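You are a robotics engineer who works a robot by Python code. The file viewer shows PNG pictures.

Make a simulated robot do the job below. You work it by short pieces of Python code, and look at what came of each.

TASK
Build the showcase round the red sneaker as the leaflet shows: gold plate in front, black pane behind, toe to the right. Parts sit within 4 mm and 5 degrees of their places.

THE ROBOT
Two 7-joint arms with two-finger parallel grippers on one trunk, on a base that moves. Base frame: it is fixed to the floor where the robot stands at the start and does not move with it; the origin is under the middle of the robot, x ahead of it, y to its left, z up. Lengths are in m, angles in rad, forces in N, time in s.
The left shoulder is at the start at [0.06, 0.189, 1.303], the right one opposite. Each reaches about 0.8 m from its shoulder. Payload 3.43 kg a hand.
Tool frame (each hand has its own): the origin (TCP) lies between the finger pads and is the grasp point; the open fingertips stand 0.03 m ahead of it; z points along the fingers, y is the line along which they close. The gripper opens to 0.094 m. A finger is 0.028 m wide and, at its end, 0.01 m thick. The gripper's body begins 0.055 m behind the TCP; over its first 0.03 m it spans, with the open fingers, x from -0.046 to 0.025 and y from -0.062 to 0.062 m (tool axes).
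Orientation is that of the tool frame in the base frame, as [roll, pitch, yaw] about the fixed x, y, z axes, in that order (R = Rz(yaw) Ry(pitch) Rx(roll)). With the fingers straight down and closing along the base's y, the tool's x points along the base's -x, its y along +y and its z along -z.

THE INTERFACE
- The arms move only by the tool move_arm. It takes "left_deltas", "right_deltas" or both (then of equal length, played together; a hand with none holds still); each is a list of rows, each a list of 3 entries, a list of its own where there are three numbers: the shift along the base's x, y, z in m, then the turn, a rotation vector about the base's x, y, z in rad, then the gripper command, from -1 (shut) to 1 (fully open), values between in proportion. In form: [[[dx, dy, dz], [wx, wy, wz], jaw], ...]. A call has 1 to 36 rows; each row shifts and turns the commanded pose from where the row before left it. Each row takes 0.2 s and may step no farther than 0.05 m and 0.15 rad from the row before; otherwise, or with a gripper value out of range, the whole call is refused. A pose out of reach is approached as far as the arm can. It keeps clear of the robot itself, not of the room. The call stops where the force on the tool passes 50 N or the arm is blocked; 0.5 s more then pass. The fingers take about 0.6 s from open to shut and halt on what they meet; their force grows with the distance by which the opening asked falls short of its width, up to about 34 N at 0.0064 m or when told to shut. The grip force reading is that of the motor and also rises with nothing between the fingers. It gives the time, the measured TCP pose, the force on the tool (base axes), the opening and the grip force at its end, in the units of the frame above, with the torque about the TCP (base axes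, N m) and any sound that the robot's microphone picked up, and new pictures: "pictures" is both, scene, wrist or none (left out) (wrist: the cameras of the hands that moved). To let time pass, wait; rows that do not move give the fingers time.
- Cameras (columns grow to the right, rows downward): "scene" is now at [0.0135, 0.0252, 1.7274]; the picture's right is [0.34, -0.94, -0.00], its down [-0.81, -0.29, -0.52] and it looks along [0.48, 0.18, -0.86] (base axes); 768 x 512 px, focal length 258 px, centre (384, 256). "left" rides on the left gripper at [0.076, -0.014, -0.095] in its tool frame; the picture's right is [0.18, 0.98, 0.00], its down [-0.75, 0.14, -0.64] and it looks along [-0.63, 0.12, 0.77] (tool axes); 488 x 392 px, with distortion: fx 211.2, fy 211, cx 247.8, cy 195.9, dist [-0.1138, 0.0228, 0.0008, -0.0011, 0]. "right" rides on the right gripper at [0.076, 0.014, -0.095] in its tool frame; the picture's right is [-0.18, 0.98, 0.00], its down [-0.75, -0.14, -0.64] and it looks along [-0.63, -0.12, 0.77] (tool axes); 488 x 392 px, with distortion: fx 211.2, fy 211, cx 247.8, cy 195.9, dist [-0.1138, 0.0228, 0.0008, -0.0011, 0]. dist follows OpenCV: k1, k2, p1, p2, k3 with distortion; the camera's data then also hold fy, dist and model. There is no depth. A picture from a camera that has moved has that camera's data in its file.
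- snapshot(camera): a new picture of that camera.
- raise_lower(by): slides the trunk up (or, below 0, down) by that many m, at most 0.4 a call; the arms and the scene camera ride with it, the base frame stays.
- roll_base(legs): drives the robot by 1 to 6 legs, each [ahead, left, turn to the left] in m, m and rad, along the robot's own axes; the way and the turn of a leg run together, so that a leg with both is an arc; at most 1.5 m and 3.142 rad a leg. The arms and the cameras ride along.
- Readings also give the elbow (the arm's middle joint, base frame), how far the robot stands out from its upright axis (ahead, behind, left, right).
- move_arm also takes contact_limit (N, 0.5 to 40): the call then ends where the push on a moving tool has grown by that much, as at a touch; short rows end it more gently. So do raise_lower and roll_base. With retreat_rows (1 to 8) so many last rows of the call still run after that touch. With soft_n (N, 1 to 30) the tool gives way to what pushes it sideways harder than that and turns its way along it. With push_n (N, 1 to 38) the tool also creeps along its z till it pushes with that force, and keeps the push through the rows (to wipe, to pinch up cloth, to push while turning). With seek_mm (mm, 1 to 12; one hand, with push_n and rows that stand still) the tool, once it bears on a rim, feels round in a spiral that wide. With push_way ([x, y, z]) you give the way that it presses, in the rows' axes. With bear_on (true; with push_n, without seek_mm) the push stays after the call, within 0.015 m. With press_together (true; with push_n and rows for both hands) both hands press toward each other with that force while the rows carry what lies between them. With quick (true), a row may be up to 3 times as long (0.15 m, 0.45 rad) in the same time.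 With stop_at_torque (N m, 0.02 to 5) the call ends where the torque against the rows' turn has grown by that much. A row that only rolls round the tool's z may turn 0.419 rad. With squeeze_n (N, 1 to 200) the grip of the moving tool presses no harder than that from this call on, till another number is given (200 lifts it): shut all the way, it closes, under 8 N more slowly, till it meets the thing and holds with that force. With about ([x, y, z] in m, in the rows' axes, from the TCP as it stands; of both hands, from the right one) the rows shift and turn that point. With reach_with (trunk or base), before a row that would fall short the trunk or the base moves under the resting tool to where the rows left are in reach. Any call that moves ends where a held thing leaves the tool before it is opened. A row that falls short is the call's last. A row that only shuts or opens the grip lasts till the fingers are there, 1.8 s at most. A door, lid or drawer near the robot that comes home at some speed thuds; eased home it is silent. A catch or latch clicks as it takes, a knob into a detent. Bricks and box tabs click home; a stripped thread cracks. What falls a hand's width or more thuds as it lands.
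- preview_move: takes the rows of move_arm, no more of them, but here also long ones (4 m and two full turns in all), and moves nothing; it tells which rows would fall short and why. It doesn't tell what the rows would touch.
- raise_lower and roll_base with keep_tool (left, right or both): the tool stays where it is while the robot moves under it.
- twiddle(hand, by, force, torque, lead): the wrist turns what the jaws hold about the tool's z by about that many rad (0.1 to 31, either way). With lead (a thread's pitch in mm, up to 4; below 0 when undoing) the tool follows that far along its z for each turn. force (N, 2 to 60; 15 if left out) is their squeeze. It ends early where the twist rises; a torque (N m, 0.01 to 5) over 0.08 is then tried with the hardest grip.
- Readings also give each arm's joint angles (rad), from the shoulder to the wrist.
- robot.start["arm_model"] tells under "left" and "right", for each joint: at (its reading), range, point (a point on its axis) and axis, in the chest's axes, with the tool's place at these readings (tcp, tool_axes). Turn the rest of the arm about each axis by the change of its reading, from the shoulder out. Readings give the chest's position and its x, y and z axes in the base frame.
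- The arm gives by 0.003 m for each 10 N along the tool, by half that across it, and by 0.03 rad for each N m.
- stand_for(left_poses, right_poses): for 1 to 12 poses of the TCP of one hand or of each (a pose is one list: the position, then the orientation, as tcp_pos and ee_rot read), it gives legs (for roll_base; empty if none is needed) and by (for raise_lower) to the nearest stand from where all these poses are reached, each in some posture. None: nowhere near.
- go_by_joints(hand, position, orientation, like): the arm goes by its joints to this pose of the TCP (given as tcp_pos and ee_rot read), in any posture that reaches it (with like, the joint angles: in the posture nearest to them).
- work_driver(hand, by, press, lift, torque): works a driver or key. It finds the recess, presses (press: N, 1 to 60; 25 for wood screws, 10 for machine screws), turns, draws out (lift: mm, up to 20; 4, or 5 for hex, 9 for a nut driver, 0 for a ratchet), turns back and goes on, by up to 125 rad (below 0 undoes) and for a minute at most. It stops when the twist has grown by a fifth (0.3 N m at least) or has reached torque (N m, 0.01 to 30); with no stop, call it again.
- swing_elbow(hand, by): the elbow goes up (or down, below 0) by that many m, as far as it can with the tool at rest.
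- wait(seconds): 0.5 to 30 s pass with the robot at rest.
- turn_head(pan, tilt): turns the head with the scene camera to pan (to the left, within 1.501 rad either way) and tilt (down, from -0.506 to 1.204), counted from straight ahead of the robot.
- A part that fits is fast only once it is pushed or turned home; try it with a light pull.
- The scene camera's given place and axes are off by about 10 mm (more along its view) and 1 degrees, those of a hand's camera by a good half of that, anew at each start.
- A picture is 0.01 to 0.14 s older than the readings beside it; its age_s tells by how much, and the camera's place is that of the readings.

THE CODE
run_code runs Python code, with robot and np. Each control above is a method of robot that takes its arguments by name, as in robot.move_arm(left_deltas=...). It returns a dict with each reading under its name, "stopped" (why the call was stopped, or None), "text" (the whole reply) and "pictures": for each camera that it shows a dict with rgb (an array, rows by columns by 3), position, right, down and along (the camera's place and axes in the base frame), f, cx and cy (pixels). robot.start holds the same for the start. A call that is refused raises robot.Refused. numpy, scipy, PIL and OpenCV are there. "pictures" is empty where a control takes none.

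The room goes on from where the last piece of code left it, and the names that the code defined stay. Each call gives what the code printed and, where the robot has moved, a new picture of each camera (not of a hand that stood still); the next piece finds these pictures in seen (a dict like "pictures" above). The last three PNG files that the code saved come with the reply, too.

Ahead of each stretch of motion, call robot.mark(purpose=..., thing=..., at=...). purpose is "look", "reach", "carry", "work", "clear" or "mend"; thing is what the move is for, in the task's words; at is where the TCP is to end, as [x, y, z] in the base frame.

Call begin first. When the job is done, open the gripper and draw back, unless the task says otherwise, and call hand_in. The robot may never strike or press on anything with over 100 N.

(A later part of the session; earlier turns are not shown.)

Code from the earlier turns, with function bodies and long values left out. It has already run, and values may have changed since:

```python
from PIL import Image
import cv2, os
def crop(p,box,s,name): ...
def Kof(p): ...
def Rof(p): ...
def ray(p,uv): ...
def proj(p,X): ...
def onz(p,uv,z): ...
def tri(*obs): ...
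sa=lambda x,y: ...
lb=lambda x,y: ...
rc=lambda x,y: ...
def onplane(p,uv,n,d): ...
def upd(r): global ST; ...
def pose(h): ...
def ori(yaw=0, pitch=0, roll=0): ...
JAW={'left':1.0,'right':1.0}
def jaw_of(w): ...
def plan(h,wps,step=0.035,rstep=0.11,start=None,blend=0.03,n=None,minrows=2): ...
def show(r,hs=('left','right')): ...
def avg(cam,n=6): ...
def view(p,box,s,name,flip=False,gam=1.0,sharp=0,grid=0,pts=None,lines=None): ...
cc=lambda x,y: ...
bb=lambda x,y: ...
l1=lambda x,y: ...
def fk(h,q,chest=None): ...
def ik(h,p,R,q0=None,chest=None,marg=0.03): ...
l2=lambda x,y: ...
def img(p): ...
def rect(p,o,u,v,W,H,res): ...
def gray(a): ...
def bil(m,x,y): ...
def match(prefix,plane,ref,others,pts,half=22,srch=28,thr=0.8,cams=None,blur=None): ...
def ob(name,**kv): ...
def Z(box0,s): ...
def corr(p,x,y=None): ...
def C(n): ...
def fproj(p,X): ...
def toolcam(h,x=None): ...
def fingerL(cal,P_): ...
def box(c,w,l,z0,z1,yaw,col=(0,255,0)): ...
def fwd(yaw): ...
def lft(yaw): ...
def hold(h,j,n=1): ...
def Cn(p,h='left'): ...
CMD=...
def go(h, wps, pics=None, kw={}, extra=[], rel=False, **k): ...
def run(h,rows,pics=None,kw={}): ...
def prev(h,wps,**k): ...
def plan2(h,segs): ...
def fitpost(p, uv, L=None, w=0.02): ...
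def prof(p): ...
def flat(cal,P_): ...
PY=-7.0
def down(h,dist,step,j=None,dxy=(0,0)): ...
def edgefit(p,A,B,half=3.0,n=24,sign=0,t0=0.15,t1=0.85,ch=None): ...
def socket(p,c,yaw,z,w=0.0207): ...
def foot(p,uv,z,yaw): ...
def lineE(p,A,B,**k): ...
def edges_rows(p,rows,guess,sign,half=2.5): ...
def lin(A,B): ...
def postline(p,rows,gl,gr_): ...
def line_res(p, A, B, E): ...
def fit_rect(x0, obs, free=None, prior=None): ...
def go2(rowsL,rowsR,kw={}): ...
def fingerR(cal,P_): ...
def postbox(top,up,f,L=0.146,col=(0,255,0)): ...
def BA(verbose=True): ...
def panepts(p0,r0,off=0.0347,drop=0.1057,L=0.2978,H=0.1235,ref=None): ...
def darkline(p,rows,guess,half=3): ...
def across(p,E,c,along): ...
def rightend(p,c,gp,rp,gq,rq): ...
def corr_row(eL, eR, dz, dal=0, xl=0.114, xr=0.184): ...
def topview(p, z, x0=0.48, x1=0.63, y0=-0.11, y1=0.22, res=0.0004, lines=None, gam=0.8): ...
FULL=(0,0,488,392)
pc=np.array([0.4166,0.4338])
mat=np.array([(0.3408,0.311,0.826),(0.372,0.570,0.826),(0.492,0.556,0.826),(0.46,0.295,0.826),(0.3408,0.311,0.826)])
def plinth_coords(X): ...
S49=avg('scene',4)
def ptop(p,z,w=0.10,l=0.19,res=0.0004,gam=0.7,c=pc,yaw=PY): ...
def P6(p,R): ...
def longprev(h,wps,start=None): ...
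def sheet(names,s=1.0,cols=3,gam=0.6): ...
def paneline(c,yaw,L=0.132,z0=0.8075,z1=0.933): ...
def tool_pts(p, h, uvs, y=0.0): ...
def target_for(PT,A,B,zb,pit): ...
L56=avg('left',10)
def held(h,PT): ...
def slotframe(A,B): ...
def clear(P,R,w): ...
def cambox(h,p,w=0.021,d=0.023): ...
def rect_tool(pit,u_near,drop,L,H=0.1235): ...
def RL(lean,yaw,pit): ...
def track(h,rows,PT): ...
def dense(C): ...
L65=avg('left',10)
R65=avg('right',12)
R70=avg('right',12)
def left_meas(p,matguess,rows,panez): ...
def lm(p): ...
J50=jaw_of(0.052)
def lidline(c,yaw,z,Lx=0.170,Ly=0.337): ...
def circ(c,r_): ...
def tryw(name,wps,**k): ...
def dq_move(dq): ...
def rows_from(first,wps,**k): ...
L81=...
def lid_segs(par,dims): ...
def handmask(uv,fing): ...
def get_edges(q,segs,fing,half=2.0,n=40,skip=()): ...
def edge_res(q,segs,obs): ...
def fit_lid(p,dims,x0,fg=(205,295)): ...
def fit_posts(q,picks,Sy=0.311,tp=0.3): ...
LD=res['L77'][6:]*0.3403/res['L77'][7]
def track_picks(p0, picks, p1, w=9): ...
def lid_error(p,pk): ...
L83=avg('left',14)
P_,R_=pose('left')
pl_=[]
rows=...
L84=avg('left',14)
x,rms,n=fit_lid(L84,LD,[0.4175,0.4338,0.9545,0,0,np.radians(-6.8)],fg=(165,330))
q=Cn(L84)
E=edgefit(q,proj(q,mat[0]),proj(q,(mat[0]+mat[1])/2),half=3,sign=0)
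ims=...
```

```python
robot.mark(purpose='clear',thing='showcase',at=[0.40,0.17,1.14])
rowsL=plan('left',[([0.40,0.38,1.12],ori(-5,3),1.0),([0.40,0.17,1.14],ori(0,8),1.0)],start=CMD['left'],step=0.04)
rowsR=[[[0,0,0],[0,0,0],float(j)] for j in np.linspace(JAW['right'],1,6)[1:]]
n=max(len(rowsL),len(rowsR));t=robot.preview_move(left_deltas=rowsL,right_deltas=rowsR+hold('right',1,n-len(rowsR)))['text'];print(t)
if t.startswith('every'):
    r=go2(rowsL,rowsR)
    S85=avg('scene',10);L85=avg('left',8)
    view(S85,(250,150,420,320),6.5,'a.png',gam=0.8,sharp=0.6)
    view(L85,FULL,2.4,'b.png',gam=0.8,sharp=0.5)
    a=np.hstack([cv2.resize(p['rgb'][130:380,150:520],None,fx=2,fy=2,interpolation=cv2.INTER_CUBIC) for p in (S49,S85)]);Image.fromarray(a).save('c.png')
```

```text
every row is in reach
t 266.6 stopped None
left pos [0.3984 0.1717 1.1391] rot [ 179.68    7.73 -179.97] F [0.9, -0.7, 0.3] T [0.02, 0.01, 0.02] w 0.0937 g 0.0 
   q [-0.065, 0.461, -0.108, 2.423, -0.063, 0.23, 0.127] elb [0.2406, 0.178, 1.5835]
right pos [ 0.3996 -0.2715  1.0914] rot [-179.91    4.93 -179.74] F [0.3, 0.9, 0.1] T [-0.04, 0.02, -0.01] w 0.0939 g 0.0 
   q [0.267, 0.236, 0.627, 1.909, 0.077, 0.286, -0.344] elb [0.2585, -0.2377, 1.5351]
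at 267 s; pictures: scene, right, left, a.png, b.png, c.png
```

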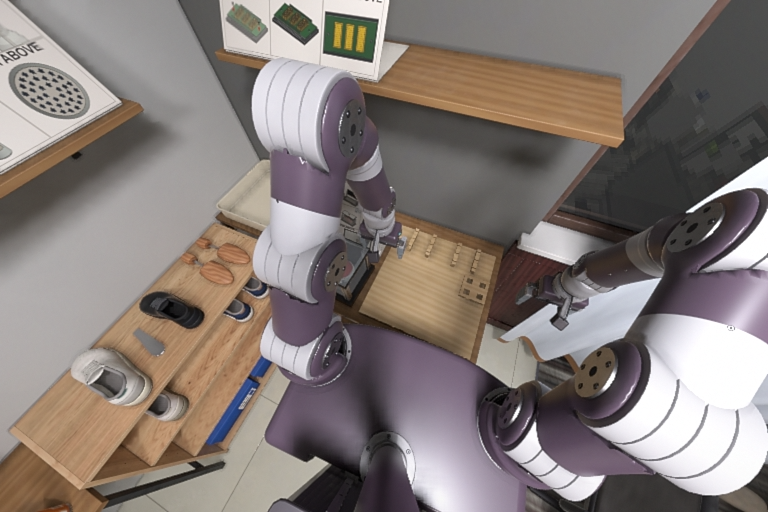

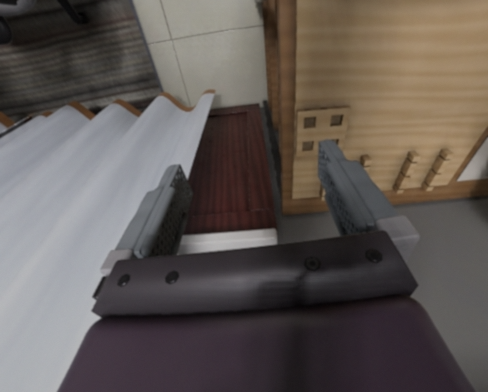

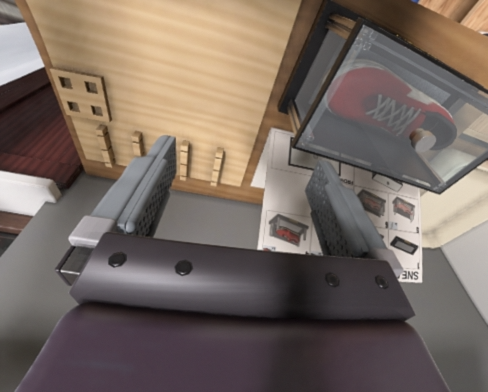

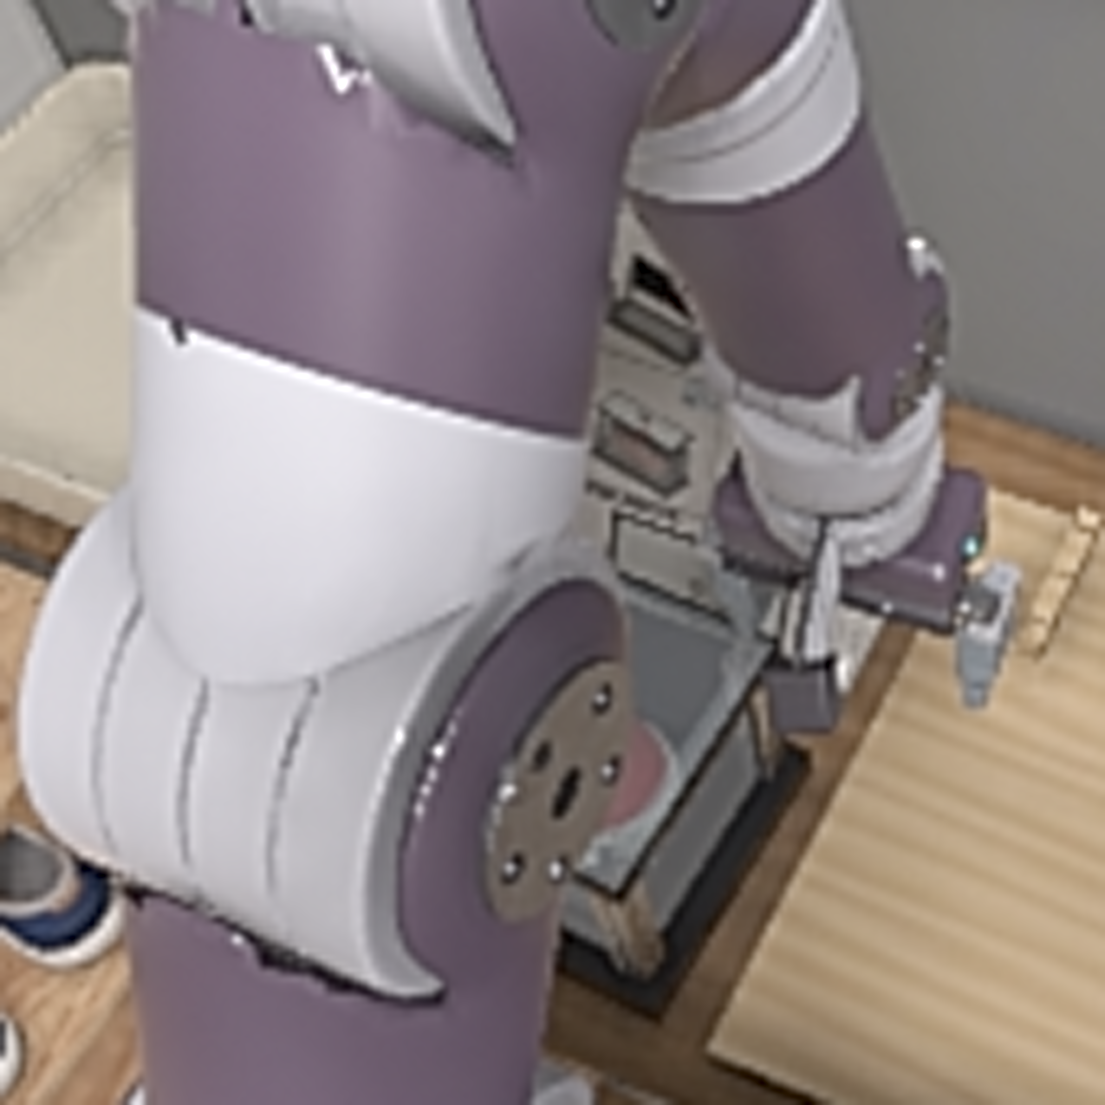

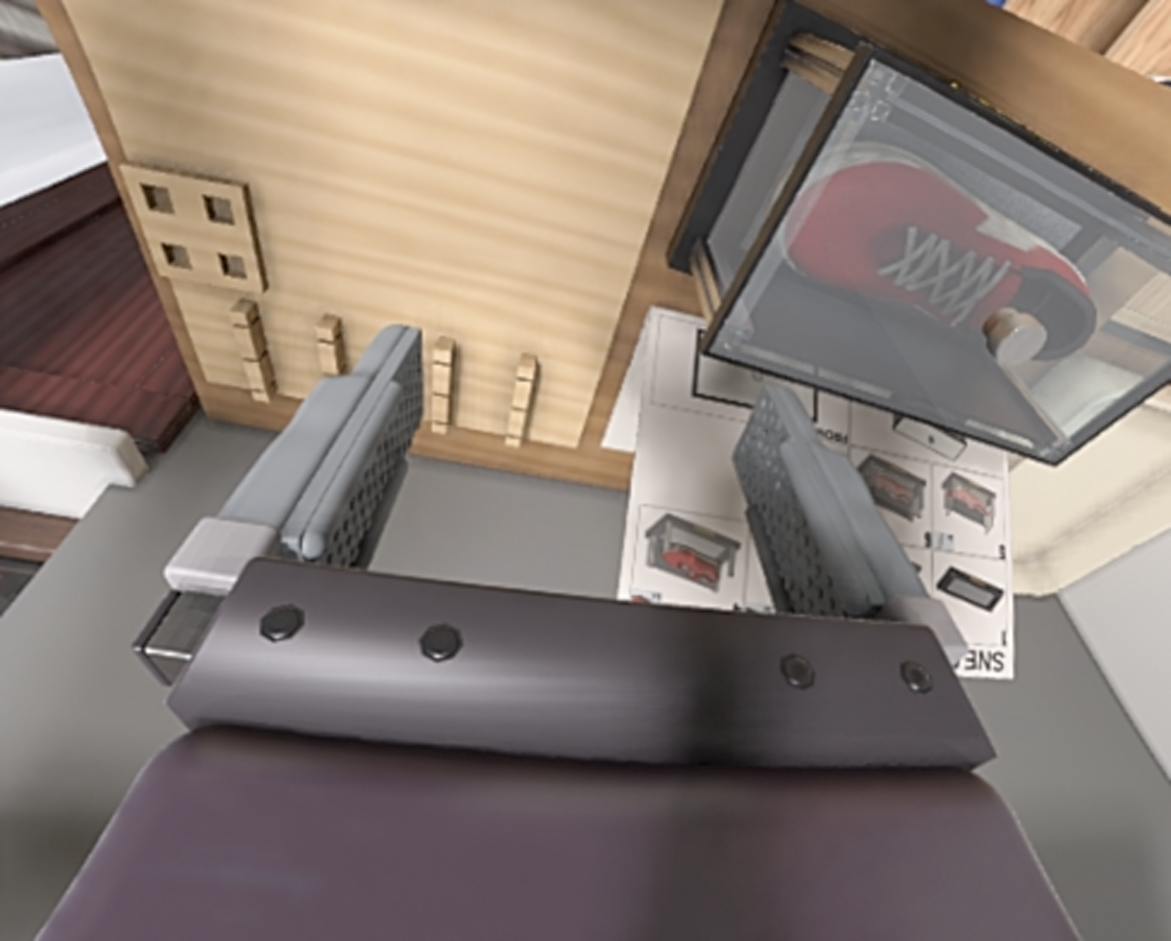

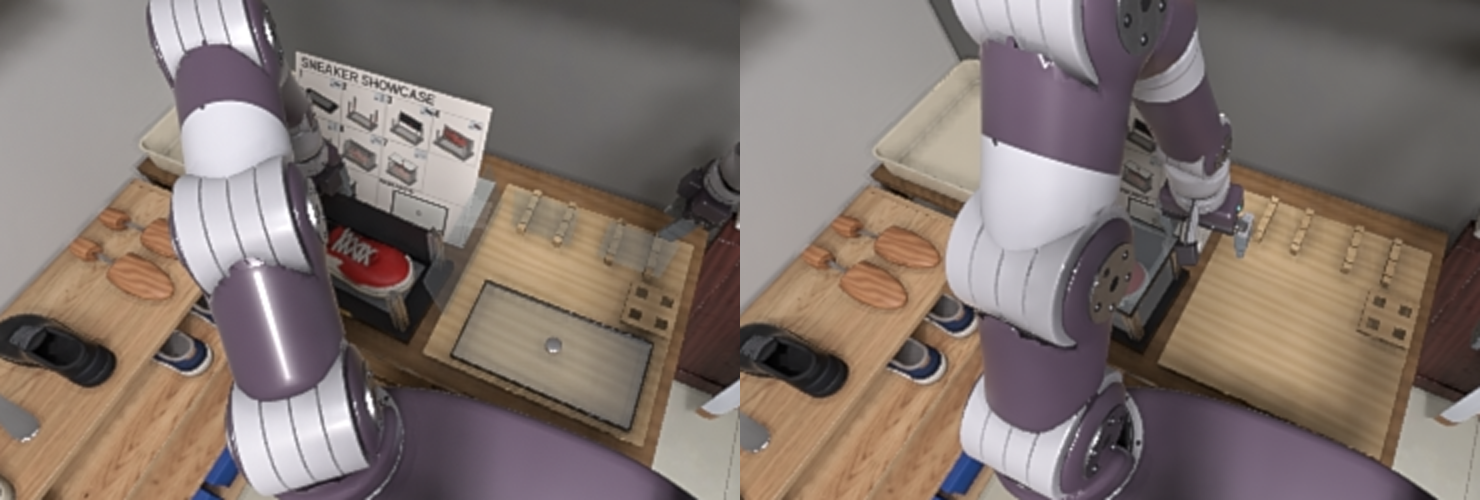

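Request:
hand_in()

```text
Handed in.
```

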